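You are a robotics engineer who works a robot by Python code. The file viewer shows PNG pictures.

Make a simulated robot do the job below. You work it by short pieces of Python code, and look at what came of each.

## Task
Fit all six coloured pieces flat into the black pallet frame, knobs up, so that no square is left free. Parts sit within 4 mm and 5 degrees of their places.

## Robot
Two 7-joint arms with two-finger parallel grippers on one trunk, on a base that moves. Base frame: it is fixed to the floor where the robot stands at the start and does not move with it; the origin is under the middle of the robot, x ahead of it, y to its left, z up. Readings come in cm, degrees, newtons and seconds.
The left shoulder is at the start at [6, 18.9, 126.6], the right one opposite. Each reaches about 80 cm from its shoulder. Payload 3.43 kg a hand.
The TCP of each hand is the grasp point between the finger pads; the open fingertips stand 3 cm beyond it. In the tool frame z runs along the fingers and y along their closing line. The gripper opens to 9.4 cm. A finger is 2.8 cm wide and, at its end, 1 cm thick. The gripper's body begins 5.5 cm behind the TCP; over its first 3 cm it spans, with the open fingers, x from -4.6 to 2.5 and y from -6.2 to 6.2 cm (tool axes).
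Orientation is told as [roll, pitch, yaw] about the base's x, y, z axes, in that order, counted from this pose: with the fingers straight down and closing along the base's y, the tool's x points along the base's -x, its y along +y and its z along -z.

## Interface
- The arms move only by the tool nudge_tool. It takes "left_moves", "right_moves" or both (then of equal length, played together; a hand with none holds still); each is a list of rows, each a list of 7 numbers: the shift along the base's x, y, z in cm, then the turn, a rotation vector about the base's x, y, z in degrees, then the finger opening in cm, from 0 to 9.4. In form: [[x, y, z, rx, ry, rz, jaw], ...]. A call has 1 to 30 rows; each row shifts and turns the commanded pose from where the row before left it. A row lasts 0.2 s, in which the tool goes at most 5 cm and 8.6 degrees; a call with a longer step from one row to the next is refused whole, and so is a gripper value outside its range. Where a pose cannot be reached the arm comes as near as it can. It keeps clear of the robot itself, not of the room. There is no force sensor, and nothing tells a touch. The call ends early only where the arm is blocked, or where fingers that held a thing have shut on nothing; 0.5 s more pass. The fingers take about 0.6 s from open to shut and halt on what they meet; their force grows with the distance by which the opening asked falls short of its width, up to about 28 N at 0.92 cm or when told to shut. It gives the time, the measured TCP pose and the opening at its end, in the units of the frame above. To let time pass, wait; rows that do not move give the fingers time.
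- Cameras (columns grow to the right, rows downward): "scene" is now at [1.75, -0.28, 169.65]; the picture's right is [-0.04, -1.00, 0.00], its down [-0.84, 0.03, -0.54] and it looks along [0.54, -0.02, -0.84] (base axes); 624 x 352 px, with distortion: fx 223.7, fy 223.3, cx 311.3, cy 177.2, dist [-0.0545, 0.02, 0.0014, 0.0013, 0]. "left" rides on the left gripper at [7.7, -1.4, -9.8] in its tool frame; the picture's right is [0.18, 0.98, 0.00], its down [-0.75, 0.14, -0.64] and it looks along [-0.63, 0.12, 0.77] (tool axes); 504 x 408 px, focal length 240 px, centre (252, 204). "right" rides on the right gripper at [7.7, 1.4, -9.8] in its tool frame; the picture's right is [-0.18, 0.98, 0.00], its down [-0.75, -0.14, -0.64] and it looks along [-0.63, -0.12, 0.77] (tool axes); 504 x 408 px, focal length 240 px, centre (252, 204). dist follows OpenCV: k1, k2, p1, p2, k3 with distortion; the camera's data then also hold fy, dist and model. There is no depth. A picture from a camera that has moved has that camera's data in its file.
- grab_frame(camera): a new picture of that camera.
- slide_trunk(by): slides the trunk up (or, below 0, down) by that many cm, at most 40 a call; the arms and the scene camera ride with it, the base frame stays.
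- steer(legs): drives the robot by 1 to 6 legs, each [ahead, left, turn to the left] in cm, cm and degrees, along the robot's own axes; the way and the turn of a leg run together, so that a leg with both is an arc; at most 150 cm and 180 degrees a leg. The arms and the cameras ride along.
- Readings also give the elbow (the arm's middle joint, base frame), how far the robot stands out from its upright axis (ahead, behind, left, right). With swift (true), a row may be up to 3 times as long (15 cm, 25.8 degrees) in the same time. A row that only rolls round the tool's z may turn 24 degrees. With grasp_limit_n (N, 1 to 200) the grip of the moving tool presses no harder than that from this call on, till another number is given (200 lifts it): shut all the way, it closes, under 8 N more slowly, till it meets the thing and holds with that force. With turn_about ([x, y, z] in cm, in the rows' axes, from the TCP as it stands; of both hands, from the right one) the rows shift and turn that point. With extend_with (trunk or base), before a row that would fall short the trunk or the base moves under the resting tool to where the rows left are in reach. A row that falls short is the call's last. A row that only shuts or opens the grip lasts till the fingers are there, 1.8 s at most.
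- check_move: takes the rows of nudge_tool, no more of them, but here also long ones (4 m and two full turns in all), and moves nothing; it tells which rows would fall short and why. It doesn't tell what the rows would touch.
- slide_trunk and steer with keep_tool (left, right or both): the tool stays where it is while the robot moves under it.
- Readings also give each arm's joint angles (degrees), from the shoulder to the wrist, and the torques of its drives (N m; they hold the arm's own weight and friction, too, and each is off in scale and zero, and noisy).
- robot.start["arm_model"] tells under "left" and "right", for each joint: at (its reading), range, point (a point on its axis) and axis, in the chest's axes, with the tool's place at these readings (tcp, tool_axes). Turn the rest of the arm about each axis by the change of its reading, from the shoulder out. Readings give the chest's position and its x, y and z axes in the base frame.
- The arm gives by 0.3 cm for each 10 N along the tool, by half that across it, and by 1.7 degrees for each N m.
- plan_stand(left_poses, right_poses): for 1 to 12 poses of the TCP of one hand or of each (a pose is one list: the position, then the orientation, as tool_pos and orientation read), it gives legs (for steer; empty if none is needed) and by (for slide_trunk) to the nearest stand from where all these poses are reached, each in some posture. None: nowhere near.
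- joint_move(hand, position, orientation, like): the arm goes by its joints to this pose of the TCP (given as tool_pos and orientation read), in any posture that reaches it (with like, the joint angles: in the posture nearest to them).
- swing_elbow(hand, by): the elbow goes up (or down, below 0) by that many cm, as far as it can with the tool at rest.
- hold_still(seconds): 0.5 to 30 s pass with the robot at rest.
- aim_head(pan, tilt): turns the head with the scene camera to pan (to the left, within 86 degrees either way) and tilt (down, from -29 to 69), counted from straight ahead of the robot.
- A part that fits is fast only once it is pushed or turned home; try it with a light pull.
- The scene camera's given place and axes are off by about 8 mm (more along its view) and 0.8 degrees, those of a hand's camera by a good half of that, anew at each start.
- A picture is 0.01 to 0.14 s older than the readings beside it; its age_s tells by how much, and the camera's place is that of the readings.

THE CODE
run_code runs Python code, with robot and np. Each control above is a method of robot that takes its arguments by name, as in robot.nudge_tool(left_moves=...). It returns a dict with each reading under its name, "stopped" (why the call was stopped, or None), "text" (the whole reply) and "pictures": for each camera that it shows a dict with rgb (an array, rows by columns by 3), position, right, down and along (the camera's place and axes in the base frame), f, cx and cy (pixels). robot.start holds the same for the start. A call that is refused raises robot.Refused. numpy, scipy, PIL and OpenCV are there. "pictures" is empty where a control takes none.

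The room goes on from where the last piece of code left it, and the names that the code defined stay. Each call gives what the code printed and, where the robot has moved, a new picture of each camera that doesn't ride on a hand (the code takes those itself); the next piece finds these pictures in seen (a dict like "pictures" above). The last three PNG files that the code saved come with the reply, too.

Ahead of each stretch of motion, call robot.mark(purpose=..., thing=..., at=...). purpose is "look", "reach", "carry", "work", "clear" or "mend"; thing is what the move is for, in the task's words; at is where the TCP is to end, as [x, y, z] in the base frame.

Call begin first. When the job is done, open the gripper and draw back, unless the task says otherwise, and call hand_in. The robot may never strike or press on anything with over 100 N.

Request:
begin()

```text
The code runs in /workdir/runs/start0.
clock: 0.0
left_tool_pos: [29.59, 45.93, 104.93]
left_orientation: [0.0, 0.2, 0.0]
left_grip_width: 9.41
left_joint angles: [49.1, 25.6, 23.8, 105.6, 0.0, 24.9, -49.1]
left_joint torques: [-0.36, -10.46, -7.69, -3.29, 0.11, -0.09, -0.07]
left_elbow: [19.79, 34.83, 148.72]
right_tool_pos: [34.79, -40.24, 108.24]
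right_orientation: [0.1, 0.1, 0.0]
right_grip_width: 9.43
right_joint angles: [36.8, 23.0, 19.0, 108.6, 0.0, 29.4, -36.8]
right_joint torques: [-0.67, -10.48, -8.65, -3.86, -0.11, -0.01, -0.04]
right_elbow: [21.6, -30.73, 150.54]
trunk travel left (down, up): [-83.8, 15.2]
robot x, y, heading: [-0.25, 0.08, -0.2]
stands out: [40.2, 23.0, 52.1, 46.5]
chest position: [0.17, 0.03, 126.62]
chest axes: [[1.0, 0.0, -0.0011], [0.0, 1.0, -0.0002], [0.0011, 0.0002, 1.0]]
head pan, tilt: [-2.3, 57.0]
at 0 s; pictures: scene
```

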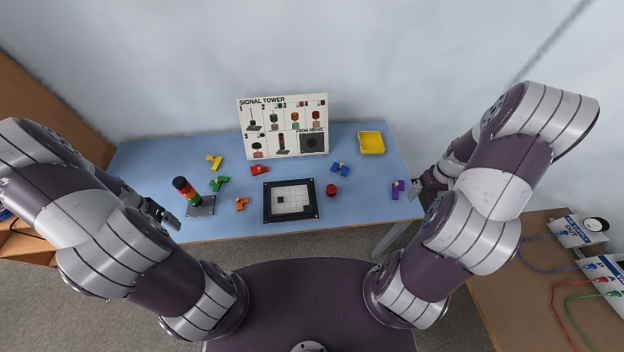

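```python
from PIL import Image
import cv2
print(robot.start.keys())
print(robot.start['text'])
print(robot.start['arm_model'])
p=robot.start['pictures']['scene']
print({k:v for k,v in p.items() if k!='rgb'})
im=Image.fromarray(p['rgb'])
im.crop((160,110,440,250)).resize((1680,840),Image.LANCZOS).save('s0.png')
L=robot.grab_frame(camera='left'); R=robot.grab_frame(camera='right')
for n,x in (('left',L),('right',R)):
    q=x['pictures'][n]
    print({k:v for k,v in q.items() if k!='rgb'})
    Image.fromarray(q['rgb']).resize((1008,816),Image.LANCZOS).save(n+'0.png')
```

```text
dict_keys(['stopped', 'text', 'clock', 'left_tool_pos', 'left_orientation', 'left_grip_width', 'left_joint angles', 'left_joint torques', 'left_elbow', 'right_tool_pos', 'right_orientation', 'right_grip_width', 'right_joint angles', 'right_joint torques', 'right_elbow', 'trunk travel left (down, up)', 'robot x, y, heading', 'stands out', 'chest position', 'chest axes', 'head pan, tilt', 'pictures', 'arm_model'])
clock: 0.0
left_tool_pos: [29.59, 45.93, 104.93]
left_orientation: [0.0, 0.2, 0.0]
left_grip_width: 9.41
left_joint angles: [49.1, 25.6, 23.8, 105.6, 0.0, 24.9, -49.1]
left_joint torques: [-0.36, -10.46, -7.69, -3.29, 0.11, -0.09, -0.07]
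left_elbow: [19.79, 34.83, 148.72]
right_tool_pos: [34.79, -40.24, 108.24]
right_orientation: [0.1, 0.1, 0.0]
right_grip_width: 9.43
right_joint angles: [36.8, 23.0, 19.0, 108.6, 0.0, 29.4, -36.8]
right_joint torques: [-0.67, -10.48, -8.65, -3.86, -0.11, -0.01, -0.04]
right_elbow: [21.6, -30.73, 150.54]
trunk travel left (down, up): [-83.8, 15.2]
robot x, y, heading: [-0.25, 0.08, -0.2]
stands out: [40.2, 23.0, 52.1, 46.5]
chest position: [0.17, 0.03, 126.62]
chest axes: [[1.0, 0.0, -0.0011], [0.0, 1.0, -0.0002], [0.0011, 0.0002, 1.0]]
head pan, tilt: [-2.3, 57.0]
{'left': {'at': [49.12, 25.65, 23.8, 105.64, -0.01, 24.92, -49.12], 'range': [[-129.0, 129.0], [-18.0, 155.0], [-26.0, 95.0], [2.0, 147.0], [-164.0, 164.0], [-115.0, 55.0], [-172.0, 172.0]], 'point': [[5.87, 18.86, -9.95], [5.86, 18.86, 0.05], [10.34, 24.05, 14.37], [19.7, 34.87, 22.07], [24.15, 40.01, 15.69], [29.24, 45.87, -0.99], [29.25, 45.88, -7.99]], 'axis': [[-0.0011, -0.0002, 1.0], [-0.7561, 0.6544, -0.0007], [-0.7561, 0.6544, -0.0007], [-0.7561, 0.6544, -0.0007], [-0.2767, -0.3187, 0.9066], [-0.756, 0.6546, -0.0006], [-0.0011, -0.0003, 1.0]], 'slides': [False, False, False, False, False, False, False], 'tcp': [29.26, 45.88, -21.49], 'tool_axes': [[-1.0, 0.0001, -0.0011], [0.0001, 1.0, 0.0003], [0.0011, 0.0003, -1.0]]}, 'right': {'at': [36.82, 23.01, 18.97, 108.56, -0.04, 29.43, -36.78], 'range': [[-129.0, 129.0], [-18.0, 155.0], [-26.0, 95.0], [2.0, 147.0], [-164.0, 164.0], [-115.0, 55.0], [-172.0, 172.0]], 'point': [[5.87, -18.91, -9.96], [5.86, -18.91, 0.04], [10.81, -22.63, 14.66], [21.37, -30.54, 24.15], [27.2, -34.9, 18.33], [34.46, -40.32, 2.32], [34.47, -40.32, -4.68]], 'axis': [[0.0011, 0.0002, -1.0], [0.5993, 0.8005, 0.0008], [0.5993, 0.8005, 0.0008], [0.5993, 0.8005, 0.0008], [0.3947, -0.2946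, -0.8703], [0.5988, 0.8009, 0.0005], [0.0013, -0.0004, -1.0]], 'slides': [False, False, False, False, False, False, False], 'tcp': [34.48, -40.33, -18.18], 'tool_axes': [[-1.0, 0.0, -0.0013], [0.0, 1.0, -0.0004], [0.0013, -0.0004, -1.0]]}}
{'position': array([  1.75,  -0.28, 169.65]), 'right': array([-4.100e-02, -9.992e-01,  2.000e-04]), 'down': array([-0.8384,  0.0343, -0.544 ]), 'along': array([ 0.5436, -0.0225, -0.8391]), 'f': 223.7, 'cx': 311.3, 'cy': 177.2, 'fy': 223.3, 'dist': array([-0.0545,  0.02  ,  0.0014,  0.0013,  0.    ]), 'model': 'radial', 'age_s': 0.02}
{'position': array([ 21.72,  44.64, 114.82]), 'right': array([-1.854e-01,  9.826e-01,  2.000e-04]), 'down': array([0.7536, 0.1421, 0.6418]), 'along': array([ 0.6307,  0.1191, -0.7668]), 'f': 240.2, 'cx': 252.0, 'cy': 204.0, 'age_s': 0.032}
{'position': array([ 27.1 , -39.  , 117.96]), 'right': array([ 1.838e-01,  9.829e-01, -8.000e-04]), 'down': array([ 0.7538, -0.1405,  0.6419]), 'along': array([ 0.6309, -0.1185, -0.7668]), 'f': 240.2, 'cx': 252.0, 'cy': 204.0, 'age_s': 0.035}
at 0 s; pictures: s0.png, left0.png, right0.png
```

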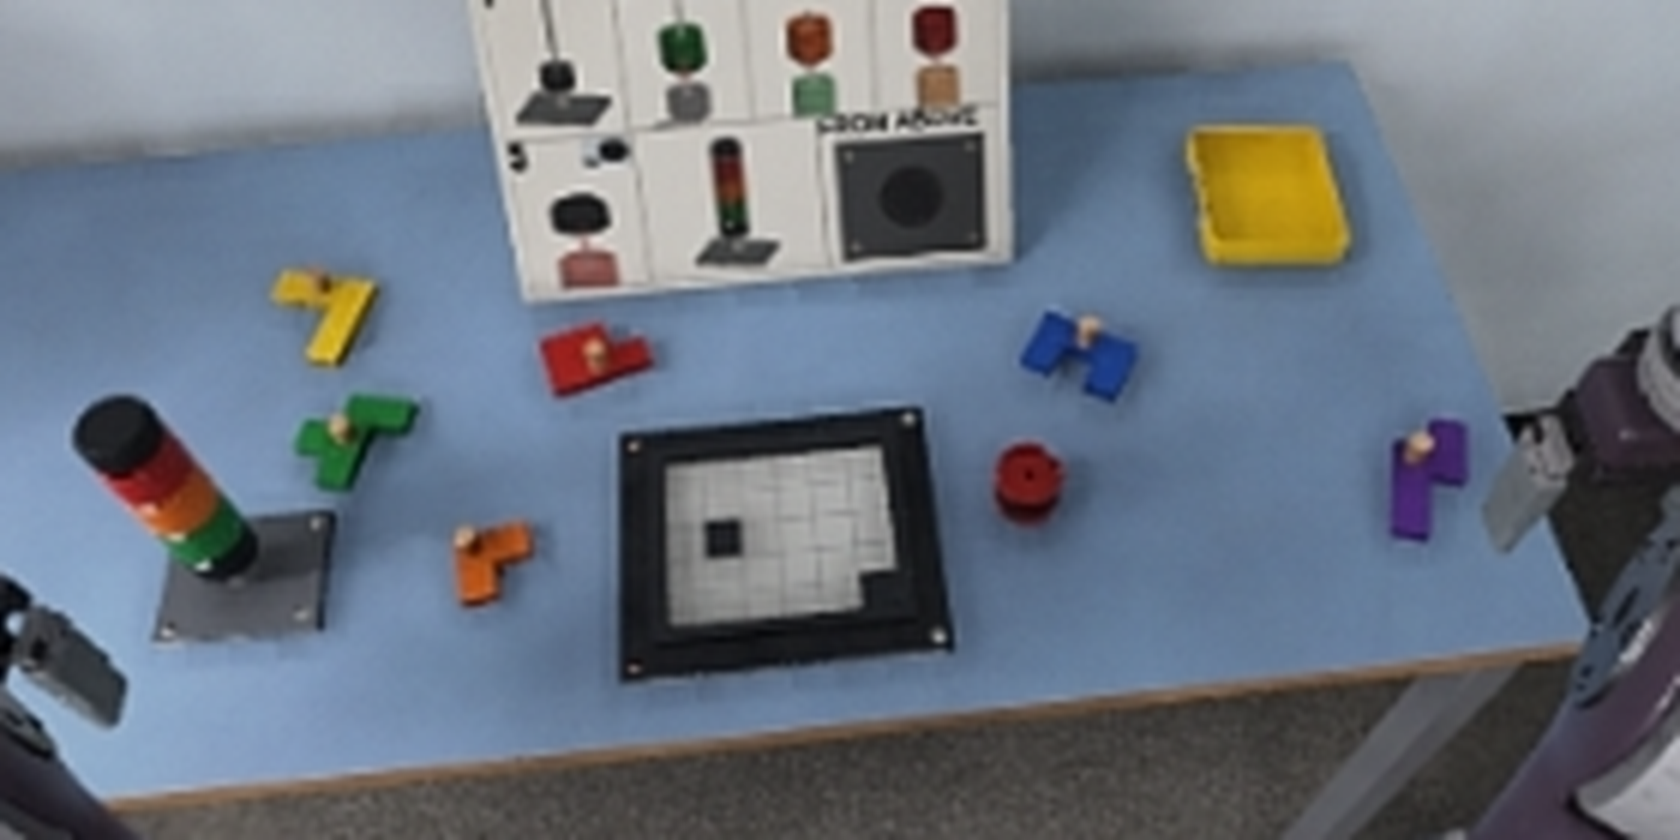

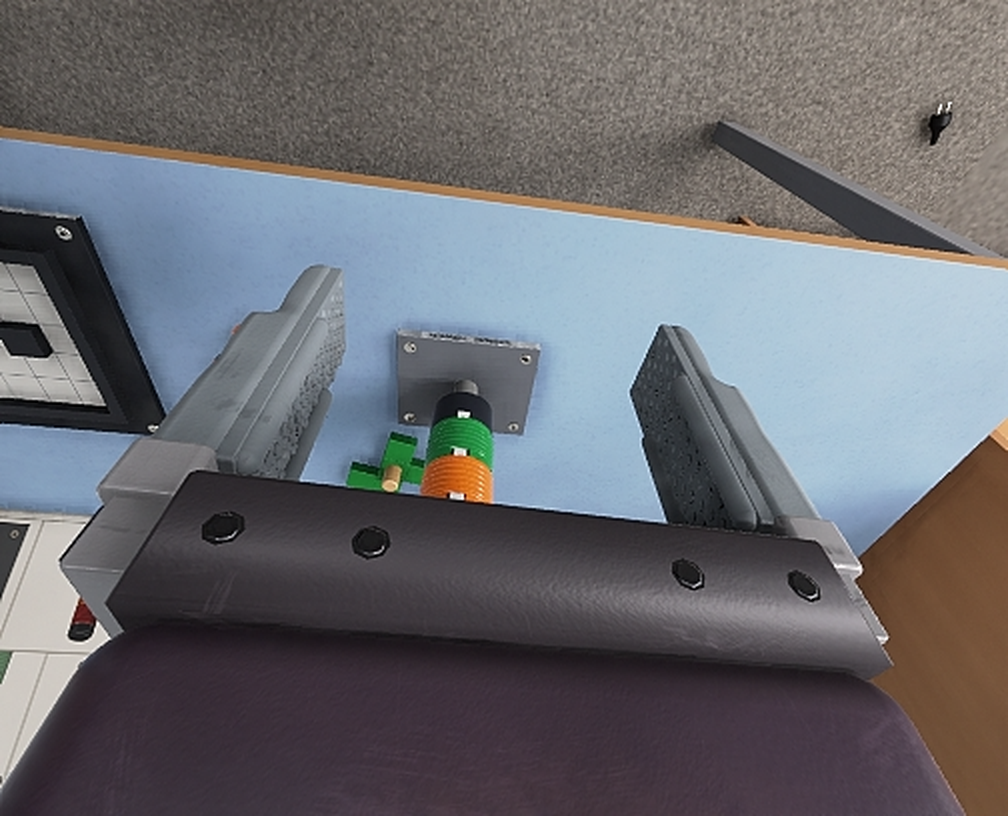

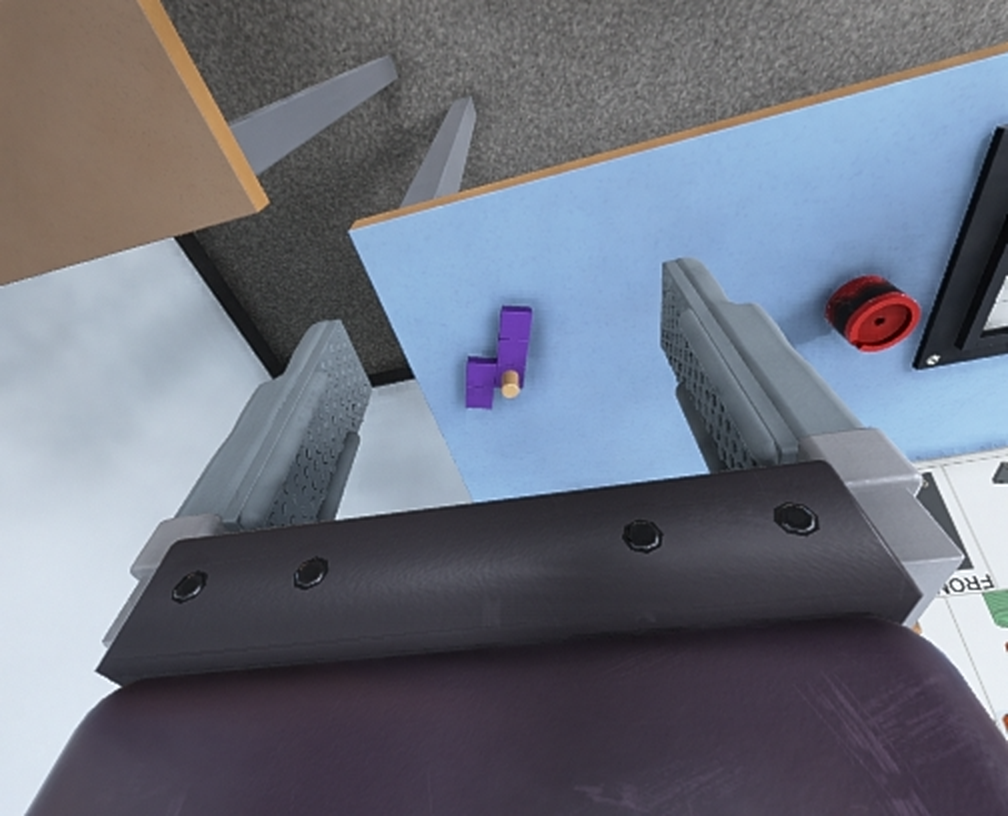

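```python
def grab(n,k=6):
    ps=[robot.grab_frame(camera=n)['pictures'][n] for _ in range(k)]
    q=dict(ps[-1]); q['rgb']=np.mean([a['rgb'].astype(np.float32) for a in ps],0)
    return q
def Rm(c): return np.array([c['right'],c['down'],c['along']])
def Km(c): return np.array([[c['f'],0,c['cx']],[0,c.get('fy',c['f']),c['cy']],[0,0,1.]])
def proj(c,P):
    P=np.atleast_2d(np.array(P,float)); X=(P-c['position'])@Rm(c).T
    x=X[:,0]/X[:,2]; y=X[:,1]/X[:,2]
    if 'dist' in c:
        k1,k2,p1,p2,k3=c['dist']; r2=x*x+y*y; g=1+k1*r2+k2*r2*r2+k3*r2**3
        x,y=x*g+2*p1*x*y+p2*(r2+2*x*x), y*g+p1*(r2+2*y*y)+2*p2*x*y
    return np.c_[c['f']*x+c['cx'],c.get('fy',c['f'])*y+c['cy']]
def ray(c,uv):
    uv=np.array(uv,float).reshape(-1,1,2)
    n=cv2.undistortPoints(uv,Km(c),np.array(c.get('dist',np.zeros(5)),float)).reshape(-1,2)
    d=np.c_[n,np.ones(len(n))]@Rm(c)
    return d/np.linalg.norm(d,axis=1)[:,None]
def onz(c,uv,z):
    d=ray(c,uv); t=(z-c['position'][2])/d[:,2]
    return c['position']+d*t[:,None]
def tri(obs):
    A=np.zeros((3,3));b=np.zeros(3)
    for c,uv in obs:
        d=ray(c,uv)[0];M=np.eye(3)-np.outer(d,d);A+=M;b+=M@c['position']
    P=np.linalg.solve(A,b)
    return P,[np.round(proj(c,P)[0]-uv,1) for c,uv in obs]
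def crop(c,box,s,name,grid=True):
    x0,y0,x1,y1=box
    a=cv2.resize(np.clip(c['rgb'][y0:y1,x0:x1],0,255).astype(np.uint8),None,fx=s,fy=s,interpolation=cv2.INTER_CUBIC)
    a=np.ascontiguousarray(a)
    if grid:
        for x in range((x0+9)//10*10,x1,10):
            X=int((x-x0+.5)*s); cv2.line(a,(X,0),(X,8),(255,255,0),1); cv2.putText(a,str(x),(X-12,20),0,.35,(255,255,0),1)
        for y in range((y0+9)//10*10,y1,10):
            Y=int((y-y0+.5)*s); cv2.line(a,(0,Y),(8,Y),(255,255,0),1); cv2.putText(a,str(y),(10,Y+4),0,.35,(255,255,0),1)
    if name: Image.fromarray(a).save(name)
    return a
S0=grab('scene',12);L0=grab('left',8);R0=grab('right',8)
print(np.abs(S0['rgb']-p['rgb']).mean())
crop(S0,(170,145,290,230),12,'a.png');crop(S0,(255,145,425,230),10,'b.png')
crop(L0,(0,90,280,260),6,'c.png')
```

```text
0.6354873
at 0 s; pictures: a.png, b.png, c.png
```

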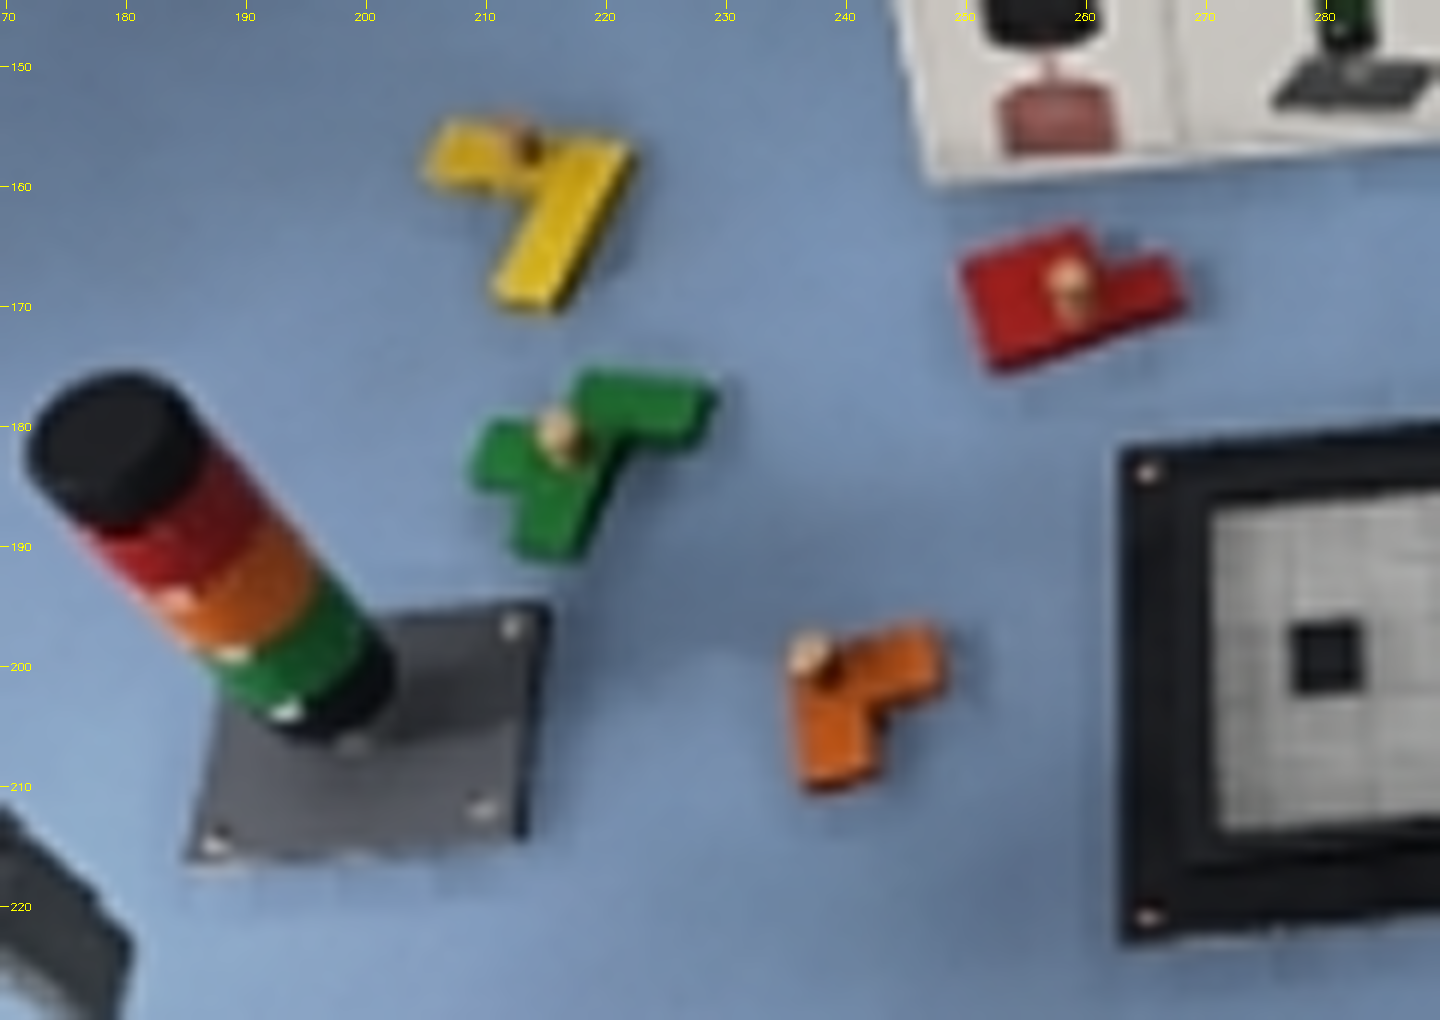

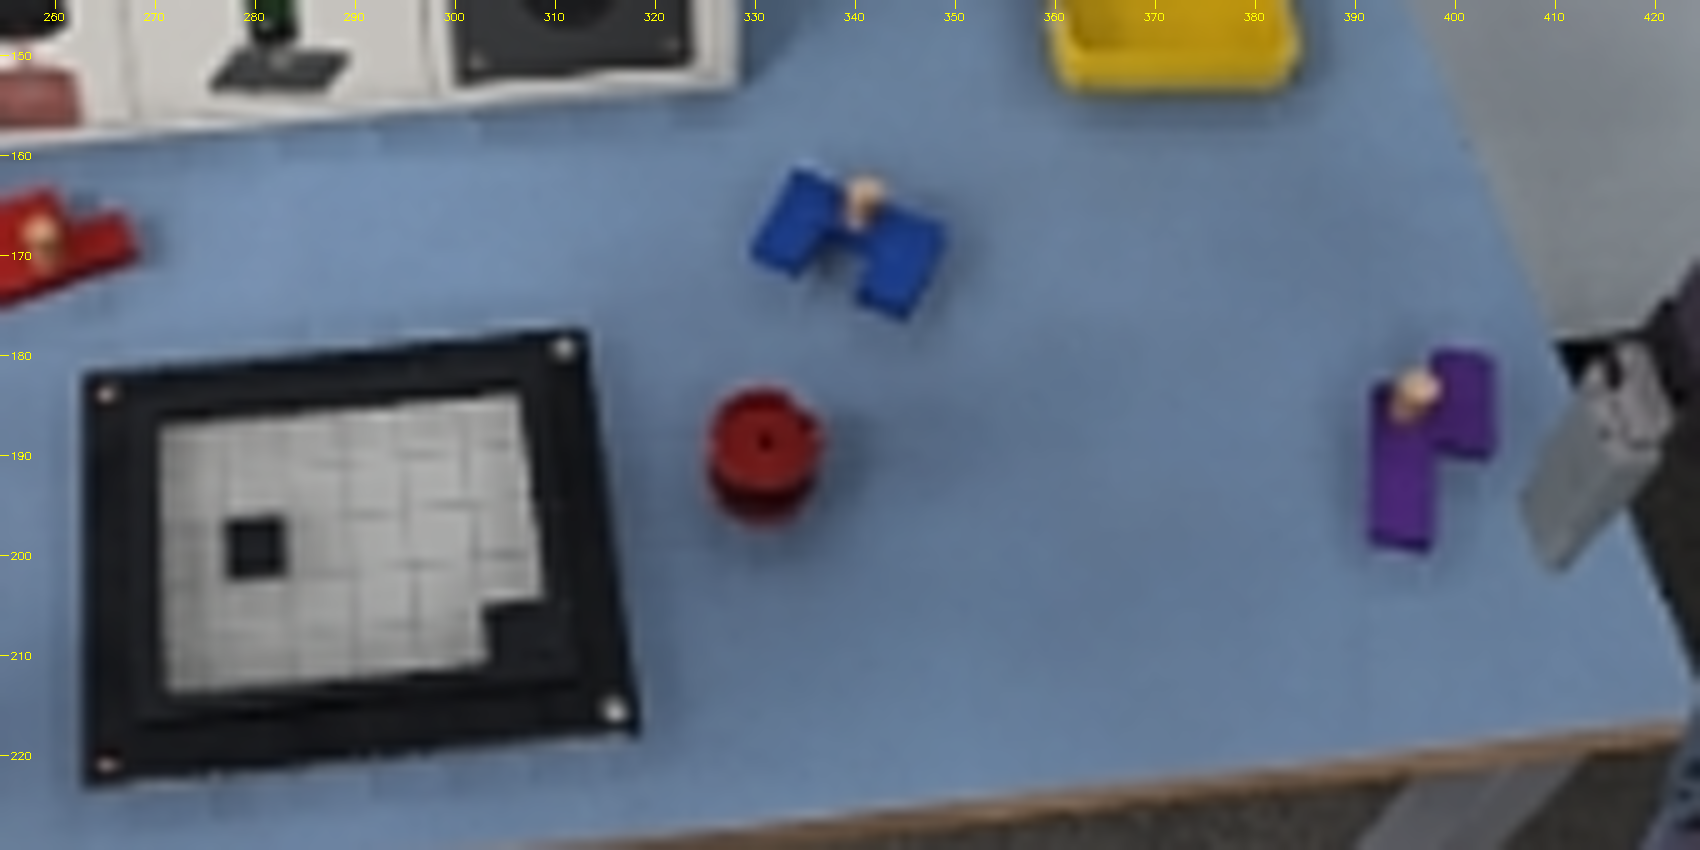

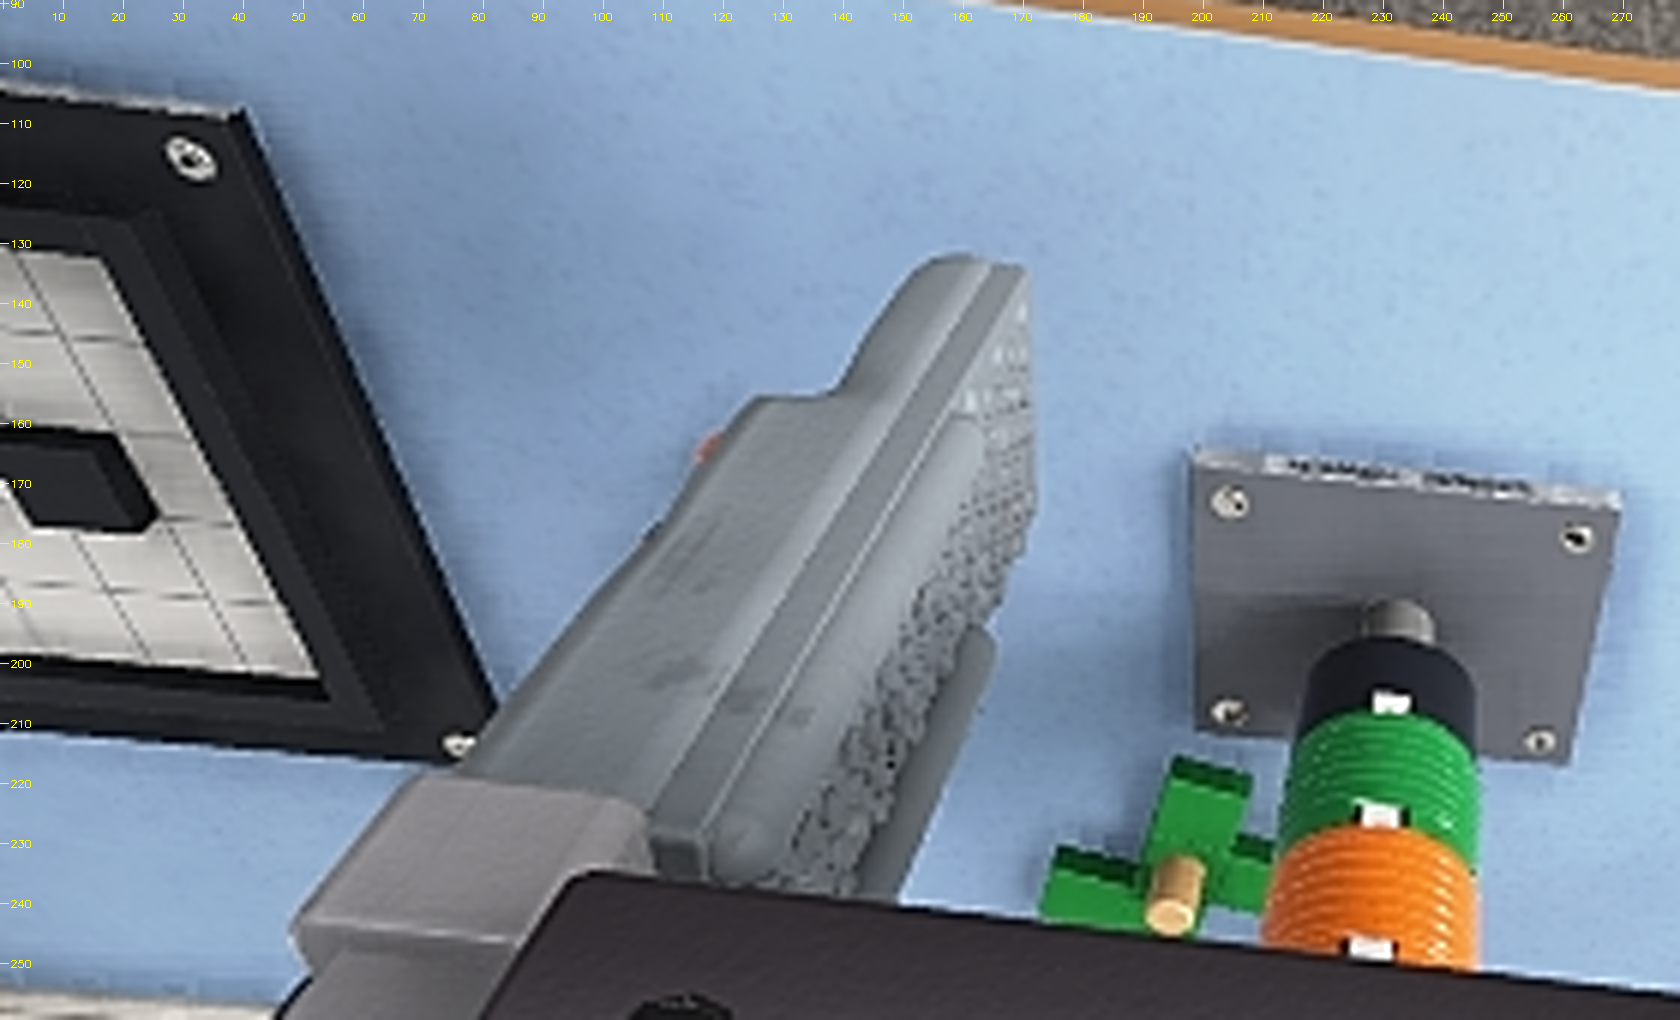

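```python
def f(X,Y,box,s): return (X/s+box[0]-.5,Y/s+box[1]-.5)
bA=(170,145);bB=(255,145);bC=(0,90)
pairs={'pal_nl':(f(1148,916,bA,12),f(190,160,bC,6)),'pal_fl':(f(1148,471,bA,12),f(461,745,bC,6)),
't1':(f(483,809,bA,12),f(1230,502,bC,6)),'t2':(f(214,845,bA,12),f(1577,538,bC,6)),'t3':(f(513,626,bA,12),f(1230,712,bC,6)),'gk':(f(557,428,bA,12),f(1170,914,bC,6))}
for k,(a,b) in pairs.items(): print(k,tri([(S0,a),(L0,b)]))
crop(R0,(220,110,504,220),6,'c.png')
```

```text
pal_nl (array([38.21408781, 17.51420491, 82.17252327]), [array([-0.1, -1.4]), array([-0.8, -4.5])])
pal_fl (array([55.94038001, 18.77671021, 82.49430733]), [array([-0.3, -0.8]), array([-0.6, -2.1])])
t1 (array([42.25016142, 41.1145889 , 83.59268976]), [array([-0.3, -0.9]), array([-0.4, -2.6])])
t2 (array([40.54200009, 49.62817563, 85.21163257]), [array([-0.5, -1.1]), array([-0.7, -3.2])])
t3 (array([49.46536054, 41.51448606, 83.56810137]), [array([-0.4, -0.7]), array([-0.6, -1.8])])
gk (array([56.58344948, 40.46384296, 85.46491398]), [array([-0.1, -0.2]), array([-0.2, -0.5])])
at 0 s; pictures: c.png
```

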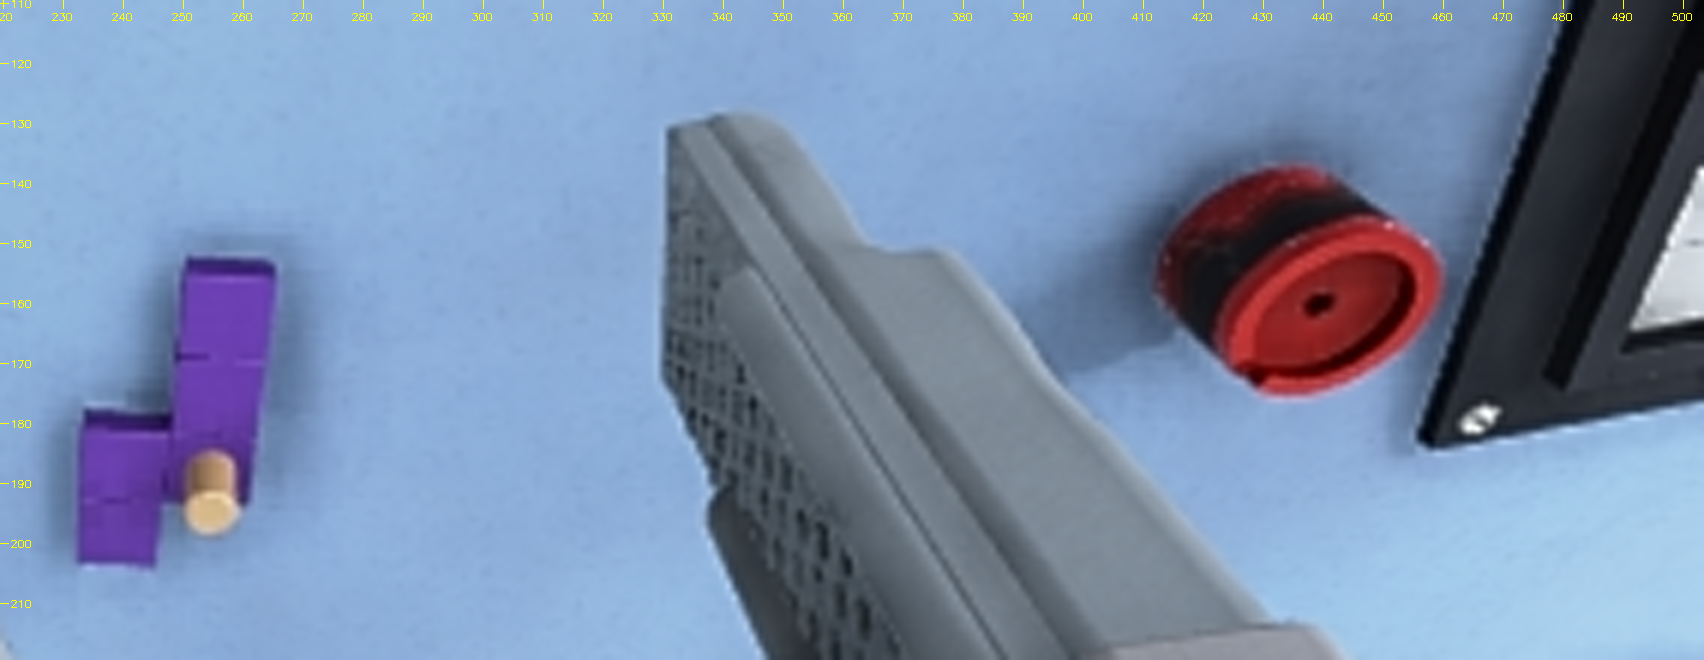

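```python
bD=(220,110)
pr={'pal_fr':(f(564,347,bB,10),f(1480,418,bD,6)),'pk':(f(1418,386,bB,10),f(1211-1000,513,bD,6)),'red':(f(766,441,bB,10),f(1319,304,bD,6))}
for k,(a,b) in pr.items(): print(k,tri([(S0,a),(R0,b)]))
def top(c,z,xr,yr,s,name=None,grid=5):
    xs=np.arange(xr[1],xr[0],-1/s); ys=np.arange(yr[1],yr[0],-1/s)
    X,Y=np.meshgrid(xs,ys,indexing='ij')
    P=np.c_[X.ravel(),Y.ravel(),np.full(X.size,z)]
    uv=proj(c,P).astype(np.float32)
    uv[((P-c['position'])@c['along'])<1]=-10
    a=cv2.remap(c['rgb'].astype(np.float32),uv[:,0].reshape(X.shape),uv[:,1].reshape(X.shape),cv2.INTER_CUBIC)
    a=np.ascontiguousarray(np.clip(a,0,255).astype(np.uint8))
    if grid:
        for x in np.arange(np.ceil(xr[0]/grid)*grid,xr[1],grid):
            r=int((xr[1]-x)*s); cv2.putText(a,'%g'%x,(2,r+4),0,.4,(255,255,0),1)
            for y in np.arange(np.ceil(yr[0]/grid)*grid,yr[1],grid):
                cv2.circle(a,(int((yr[1]-y)*s),r),1,(255,255,0),-1)
        for y in np.arange(np.ceil(yr[0]/grid)*grid,yr[1],grid):
            cv2.putText(a,'%g'%y,(int((yr[1]-y)*s)-8,12),0,.4,(255,255,0),1)
    if name: Image.fromarray(a).save(name)
    return a
top(S0,83,(25,95),(-55,65),14,'a.png');
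top(L0,83,(30,65),(5,60),20,'b.png');
top(R0,83,(30,65),(-50,5),20,'c.png');
```

```text
pal_fr (array([60.31732441, -2.60066925, 78.48472672]), [array([ 0.2, -1.2]), array([ 0.4, -2.9])])
pk (array([ 56.49400057, -43.81523811,  78.49285516]), [array([ 0.5, -1.3]), array([ 0.7, -3.2])])
red (array([ 52.71083098, -11.45236341,  81.65230146]), [array([ 0.1, -1. ]), array([ 0.3, -2.6])])
at 0 s; pictures: a.png, b.png, c.png
```

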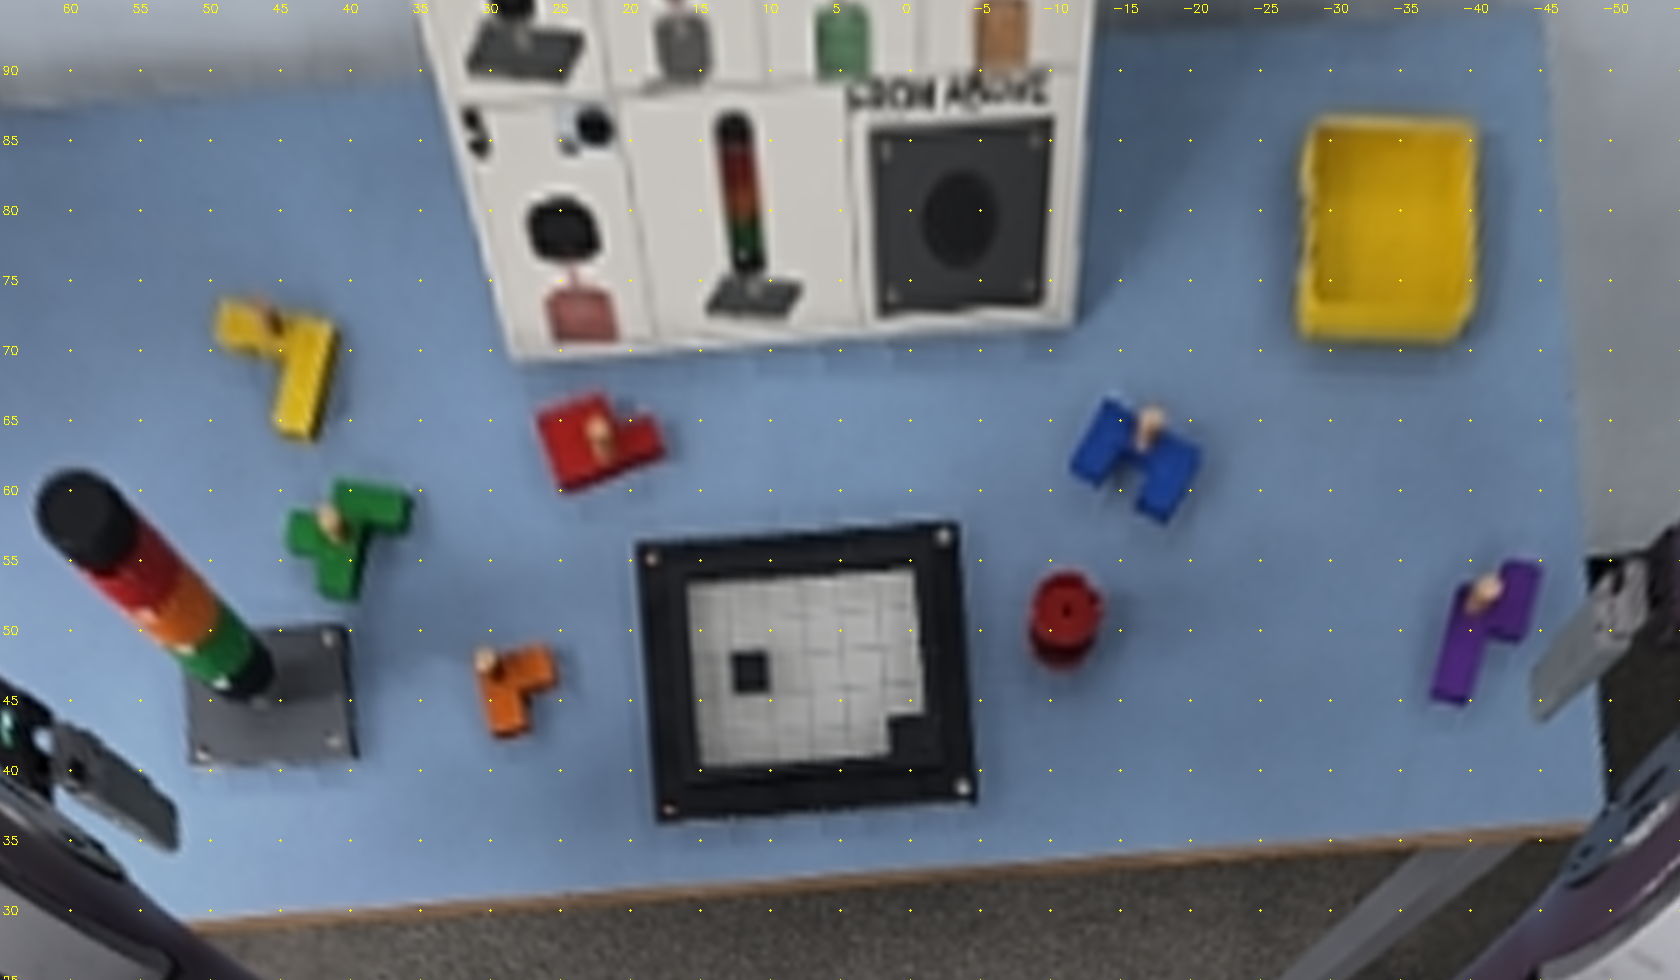

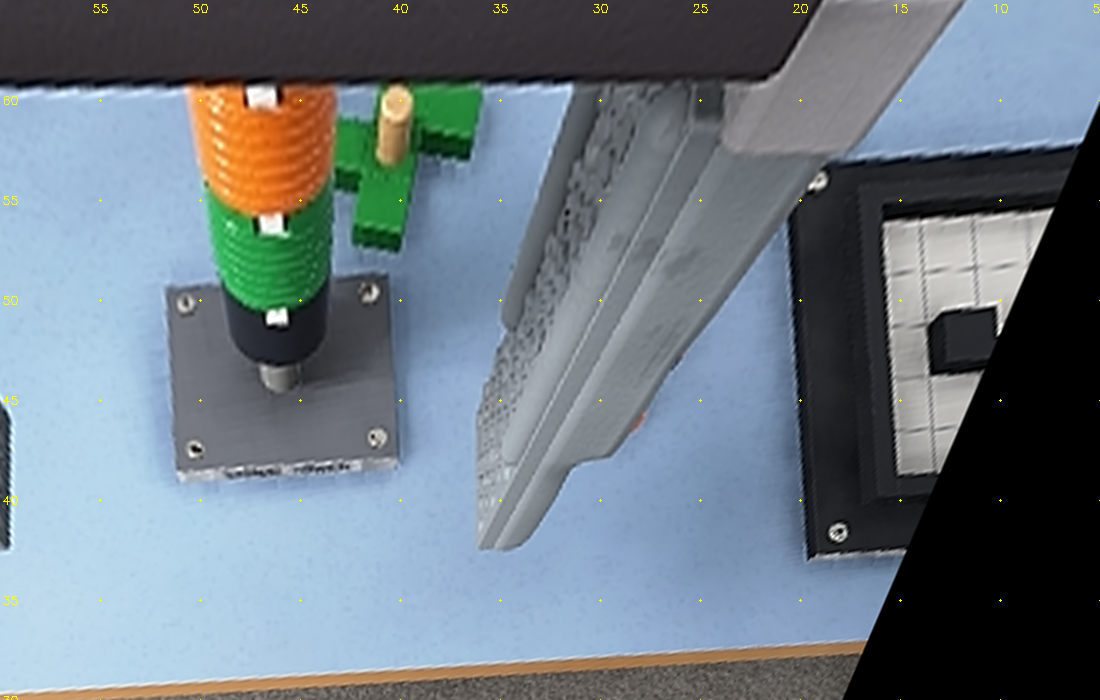

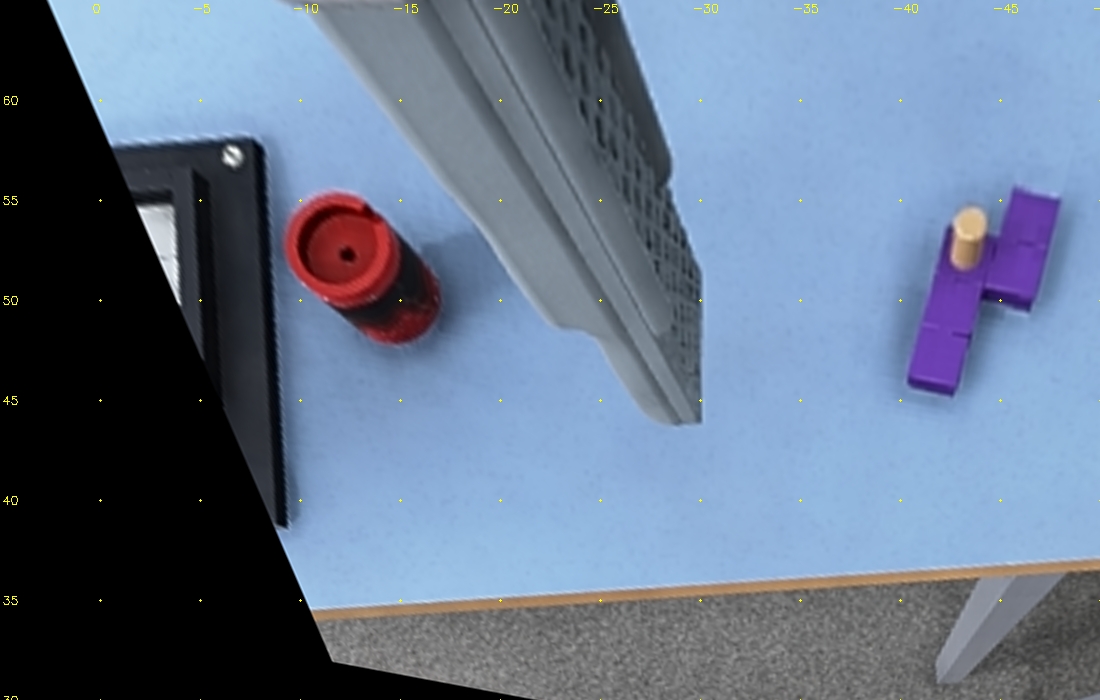

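```python
from scipy.spatial.transform import Rotation as Ro
from scipy.optimize import least_squares
def orth(c):
    U,_,V=np.linalg.svd(Rm(c)); return U@V
def adj(c,d):
    R=orth(c); R2=Ro.from_rotvec(np.radians(d[3:6])).as_matrix()@R
    q=dict(c); q['position']=c['position']+np.array(d[:3])@R; q['right'],q['down'],q['along']=R2
    return q
obs=[]
for k,(a,b) in pairs.items(): obs+= [(k,0,a),(k,1,b)]
for k,(a,b) in pr.items(): obs+= [(k,0,a),(k,2,b)]
obs+=[('pal_nr',0,f(615,710,bB,10)),('t4',1,f(1540,741,bC,6))]
def rect(x,y,z,th,a,b):
    c,s=np.cos(np.radians(th)),np.sin(np.radians(th))
    return [np.array([x+c*i*a-s*j*b,y+s*i*a+c*j*b,z]) for i,j in ((-1,1),(1,1),(1,-1),(-1,-1))]
def pts(v):
    P={}
    P['pal_nl'],P['pal_fl'],P['pal_fr'],P['pal_nr']=rect(*v[18:24])
    P['t2'],P['t4'],P['t3'],P['t1']=rect(*v[24:30])
    P['gk']=v[30:33];P['pk']=np.r_[v[33:35],v[32]];P['red']=v[35:38]
    return P
def res(v):
    cs=[adj(S0,v[:6]),adj(L0,v[6:12]),adj(R0,v[12:18])];P=pts(v)
    r=[(proj(cs[i],P[k])[0]-uv)/0.35 for k,i,uv in obs]
    return np.r_[np.concatenate(r),v[:6]/[.5,.5,.8,.5,.5,.5],v[6:18]/.3]
v0=np.r_[np.zeros(18),48,7,81,4,9,10,47,46,81,4,4,4.5,57,40,84,54,-42,52,-11,84]
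s=least_squares(res,v0);v=s.x
sd=np.sqrt(np.diag(np.linalg.inv(s.jac.T@s.jac)))
np.set_printoptions(precision=2,suppress=True,linewidth=150)
print(s.cost);print(v[:18].reshape(3,6));print(v[18:24],sd[18:24]);print(v[24:30]);print(v[30:])
print(s.fun)
Sa=adj(S0,v[:6])
top(Sa,v[20],(25,95),(-55,65),14,'a.png');
```

```text
4.547035706387693
[[ 0.35 -0.22  0.04 -0.46 -0.67 -0.32]
 [ 0.06 -0.15  0.   -0.12 -0.1   0.03]
 [ 0.1   0.07 -0.02  0.03 -0.09 -0.15]]
[49.45  6.12 80.64  3.71  9.35 10.84] [0.33 0.27 0.39 0.33 0.08 0.1 ]
[48.17 46.12 80.36  3.69  3.92  4.92]
[ 59.8   40.25  82.55  54.32 -43.43  51.96 -12.67  83.76]
[ 0.3  -0.03 -0.    0.02 -0.34 -0.45  0.02 -0.12  0.39  1.05 -0.17 -0.02 -0.08 -1.22 -0.01 -0.07 -0.47 -0.23  0.13  0.09  0.2   0.32  0.06  0.16
  0.15  0.11  0.05 -0.02  0.08 -0.36  0.02 -0.15 -0.05  0.54  0.01  0.19  0.02  0.11  0.05 -0.17  0.7  -0.44  0.05 -0.92 -1.34 -0.64  0.22 -0.52
  0.01 -0.39 -0.33  0.11  0.32  0.25 -0.06  0.09 -0.3  -0.49]
at 0 s; pictures: a.png
```

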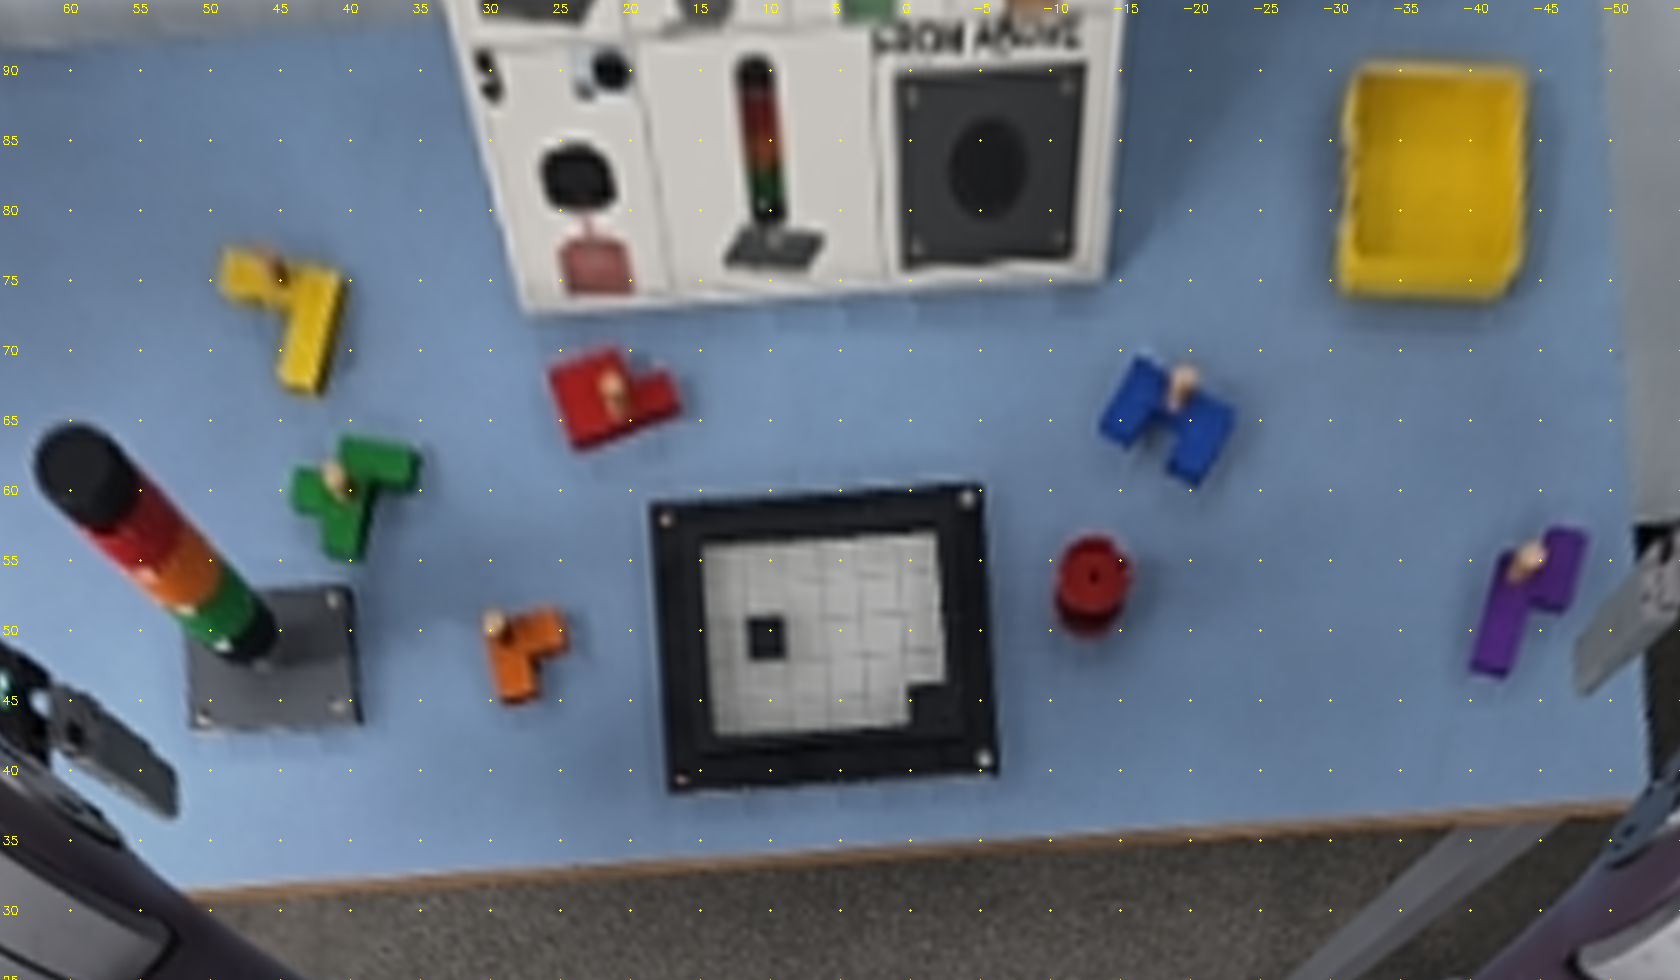

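```python
PC={'yellow':[(0,0),(0,1),(0,-1),(-1,-1),(-2,-1)],'green':[(0,0),(-1,0),(0,1),(1,0),(1,-1)],'orange':[(0,0),(0,-1),(-1,0)],
'red':[(0,0),(0,1),(0,-1),(1,1),(1,0)],'blue':[(0,0),(0,1),(0,-1),(-1,1),(-1,-1)],'purple':[(0,0),(-1,0),(-2,0),(0,-1),(1,-1)]}
def rot(c,k):
    for _ in range(k%4): c=[(-b,a) for a,b in c]
    return c
free={(a,b) for a in range(5) for b in range(6)}-{(2,4),(0,0)}
sols=[]
def rec(fr,left,pl):
    if not left: sols.append(dict(pl));return
    t=min(fr)
    for n in left:
        for k in range(4):
            c=rot(PC[n],k)
            for o in c:
                kn=(t[0]-o[0],t[1]-o[1]); cs={(kn[0]+a,kn[1]+b) for a,b in c}
                if cs<=fr: rec(fr-cs,[m for m in left if m!=n],pl+[(n,(kn,k,cs))])
rec(free,list(PC),[])
for so in sols:
    print({n:(a[0],a[1]*90) for n,a in so.items()})
    for a in range(4,-1,-1):
        print(' '.join(next(((n[0].upper() if q[0]==(a,b) else n[0]) for n,q in so.items() if (a,b) in q[2]),'#') for b in range(5,-1,-1)))
# heights of tower, sign
for z in (100,102,104,106): print(z,onz(Sa,[f(112,440,bA,12)],z))
print(proj(Sa,[[48.2,46.1,z] for z in (98,100,102,104)]),f(112,440,bA,12))
crop(S0,(200,80,360,170),9,'a.png');
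```

```text
{'purple': ((0, 3), 90), 'orange': ((0, 5), 90), 'yellow': ((2, 0), 270), 'green': ((3, 1), 0), 'blue': ((3, 3), 90), 'red': ((3, 5), 270)}
r r b b g g
R r B g G y
r # b b g Y
o p p y y y
O o P p p #
100 [[ 48.51  46.15 100.  ]]
102 [[ 47.17  44.81 102.  ]]
104 [[ 45.84  43.47 104.  ]]
106 [[ 44.5   42.13 106.  ]]
[[181.28 184.65]
 [178.75 181.85]
 [176.13 178.95]
 [173.4  175.92]] (178.83333333333334, 181.16666666666666)
at 0 s; pictures: a.png
```

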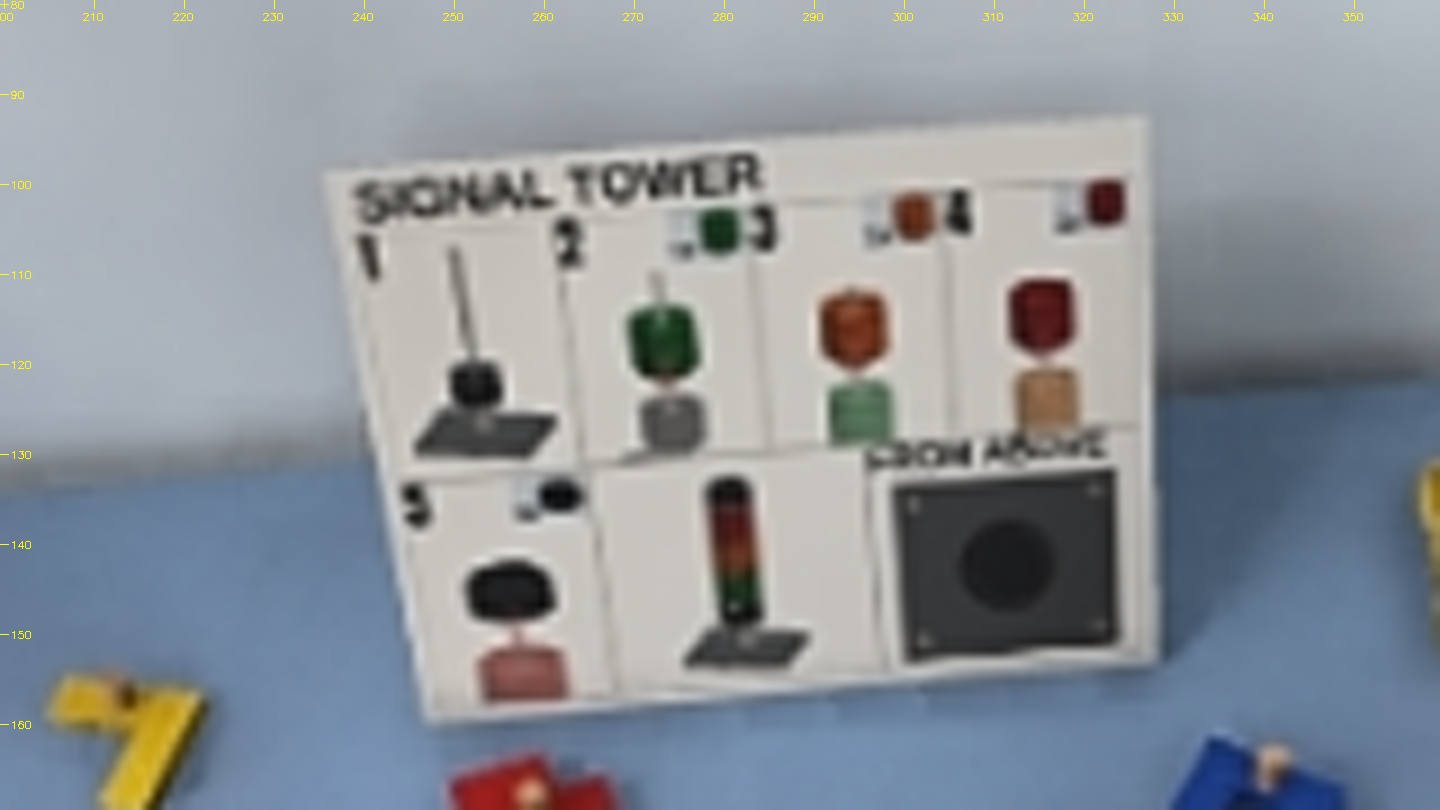

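```python
LP=[[74.5,44.5,84,0,0,40],[74.5,44.5,92,0,0,40],[59.8,40.3,84,0,0,25],[49.5,29,84,0,0,-30],[66,21,84,0,0,40],[50,-1,84,0,0,-35],[44,13,84,0,0,50]]
RP=[[54.3,-43.4,84,0,0,-50],[54.3,-43.4,94,0,0,-50],[66.5,-19,84,0,0,-60],[44,7,84,0,0,58],[52,8,84,0,0,60]]
r=robot.plan_stand(left_poses=LP,right_poses=RP);print(r['text'] if isinstance(r,dict) else r)
r=robot.plan_stand(right_poses=RP);print(r['text'] if isinstance(r,dict) else r)
r=robot.plan_stand(left_poses=LP);print(r['text'] if isinstance(r,dict) else r)
rows=[[0,40,-20,0,0,0,3]]+[[-2,0,0,0,0,0,3]]*12
print(robot.check_move(right_moves=rows)['text'])
rows=[[0,40,-35,0,0,0,3]]+[[-2,0,0,0,0,0,3]]*12
print(robot.check_move(right_moves=rows)['text'])
crop(S0,(150,200,470,352),5,'a.png');
```

```text
legs: [[22.5, 15.0, 0.0]]
by: -10.0
legs: [[15.0, 0.0, 0.0]]
by: -10.0
legs: [[22.5, 15.0, 0.0]]
by: -10.0
right hand would fall short: row 9, 10, 11, 12, 13 (row 9: the arm would meet the robot's body; short by 1.0 cm and 0.0 degrees; the last pose is in reach with the trunk moved by -35.0 cm; with extend_with the robot looks for a place from which the rows are in reach)
right hand would fall short: row 10, 11, 12, 13 (row 10: the arm would meet the robot's body; short by 0.8 cm and 0.0 degrees; the last pose is in reach with the trunk moved by -50.0 cm; with extend_with the robot looks for a place from which the rows are in reach)
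at 0 s; pictures: scene, a.png
```

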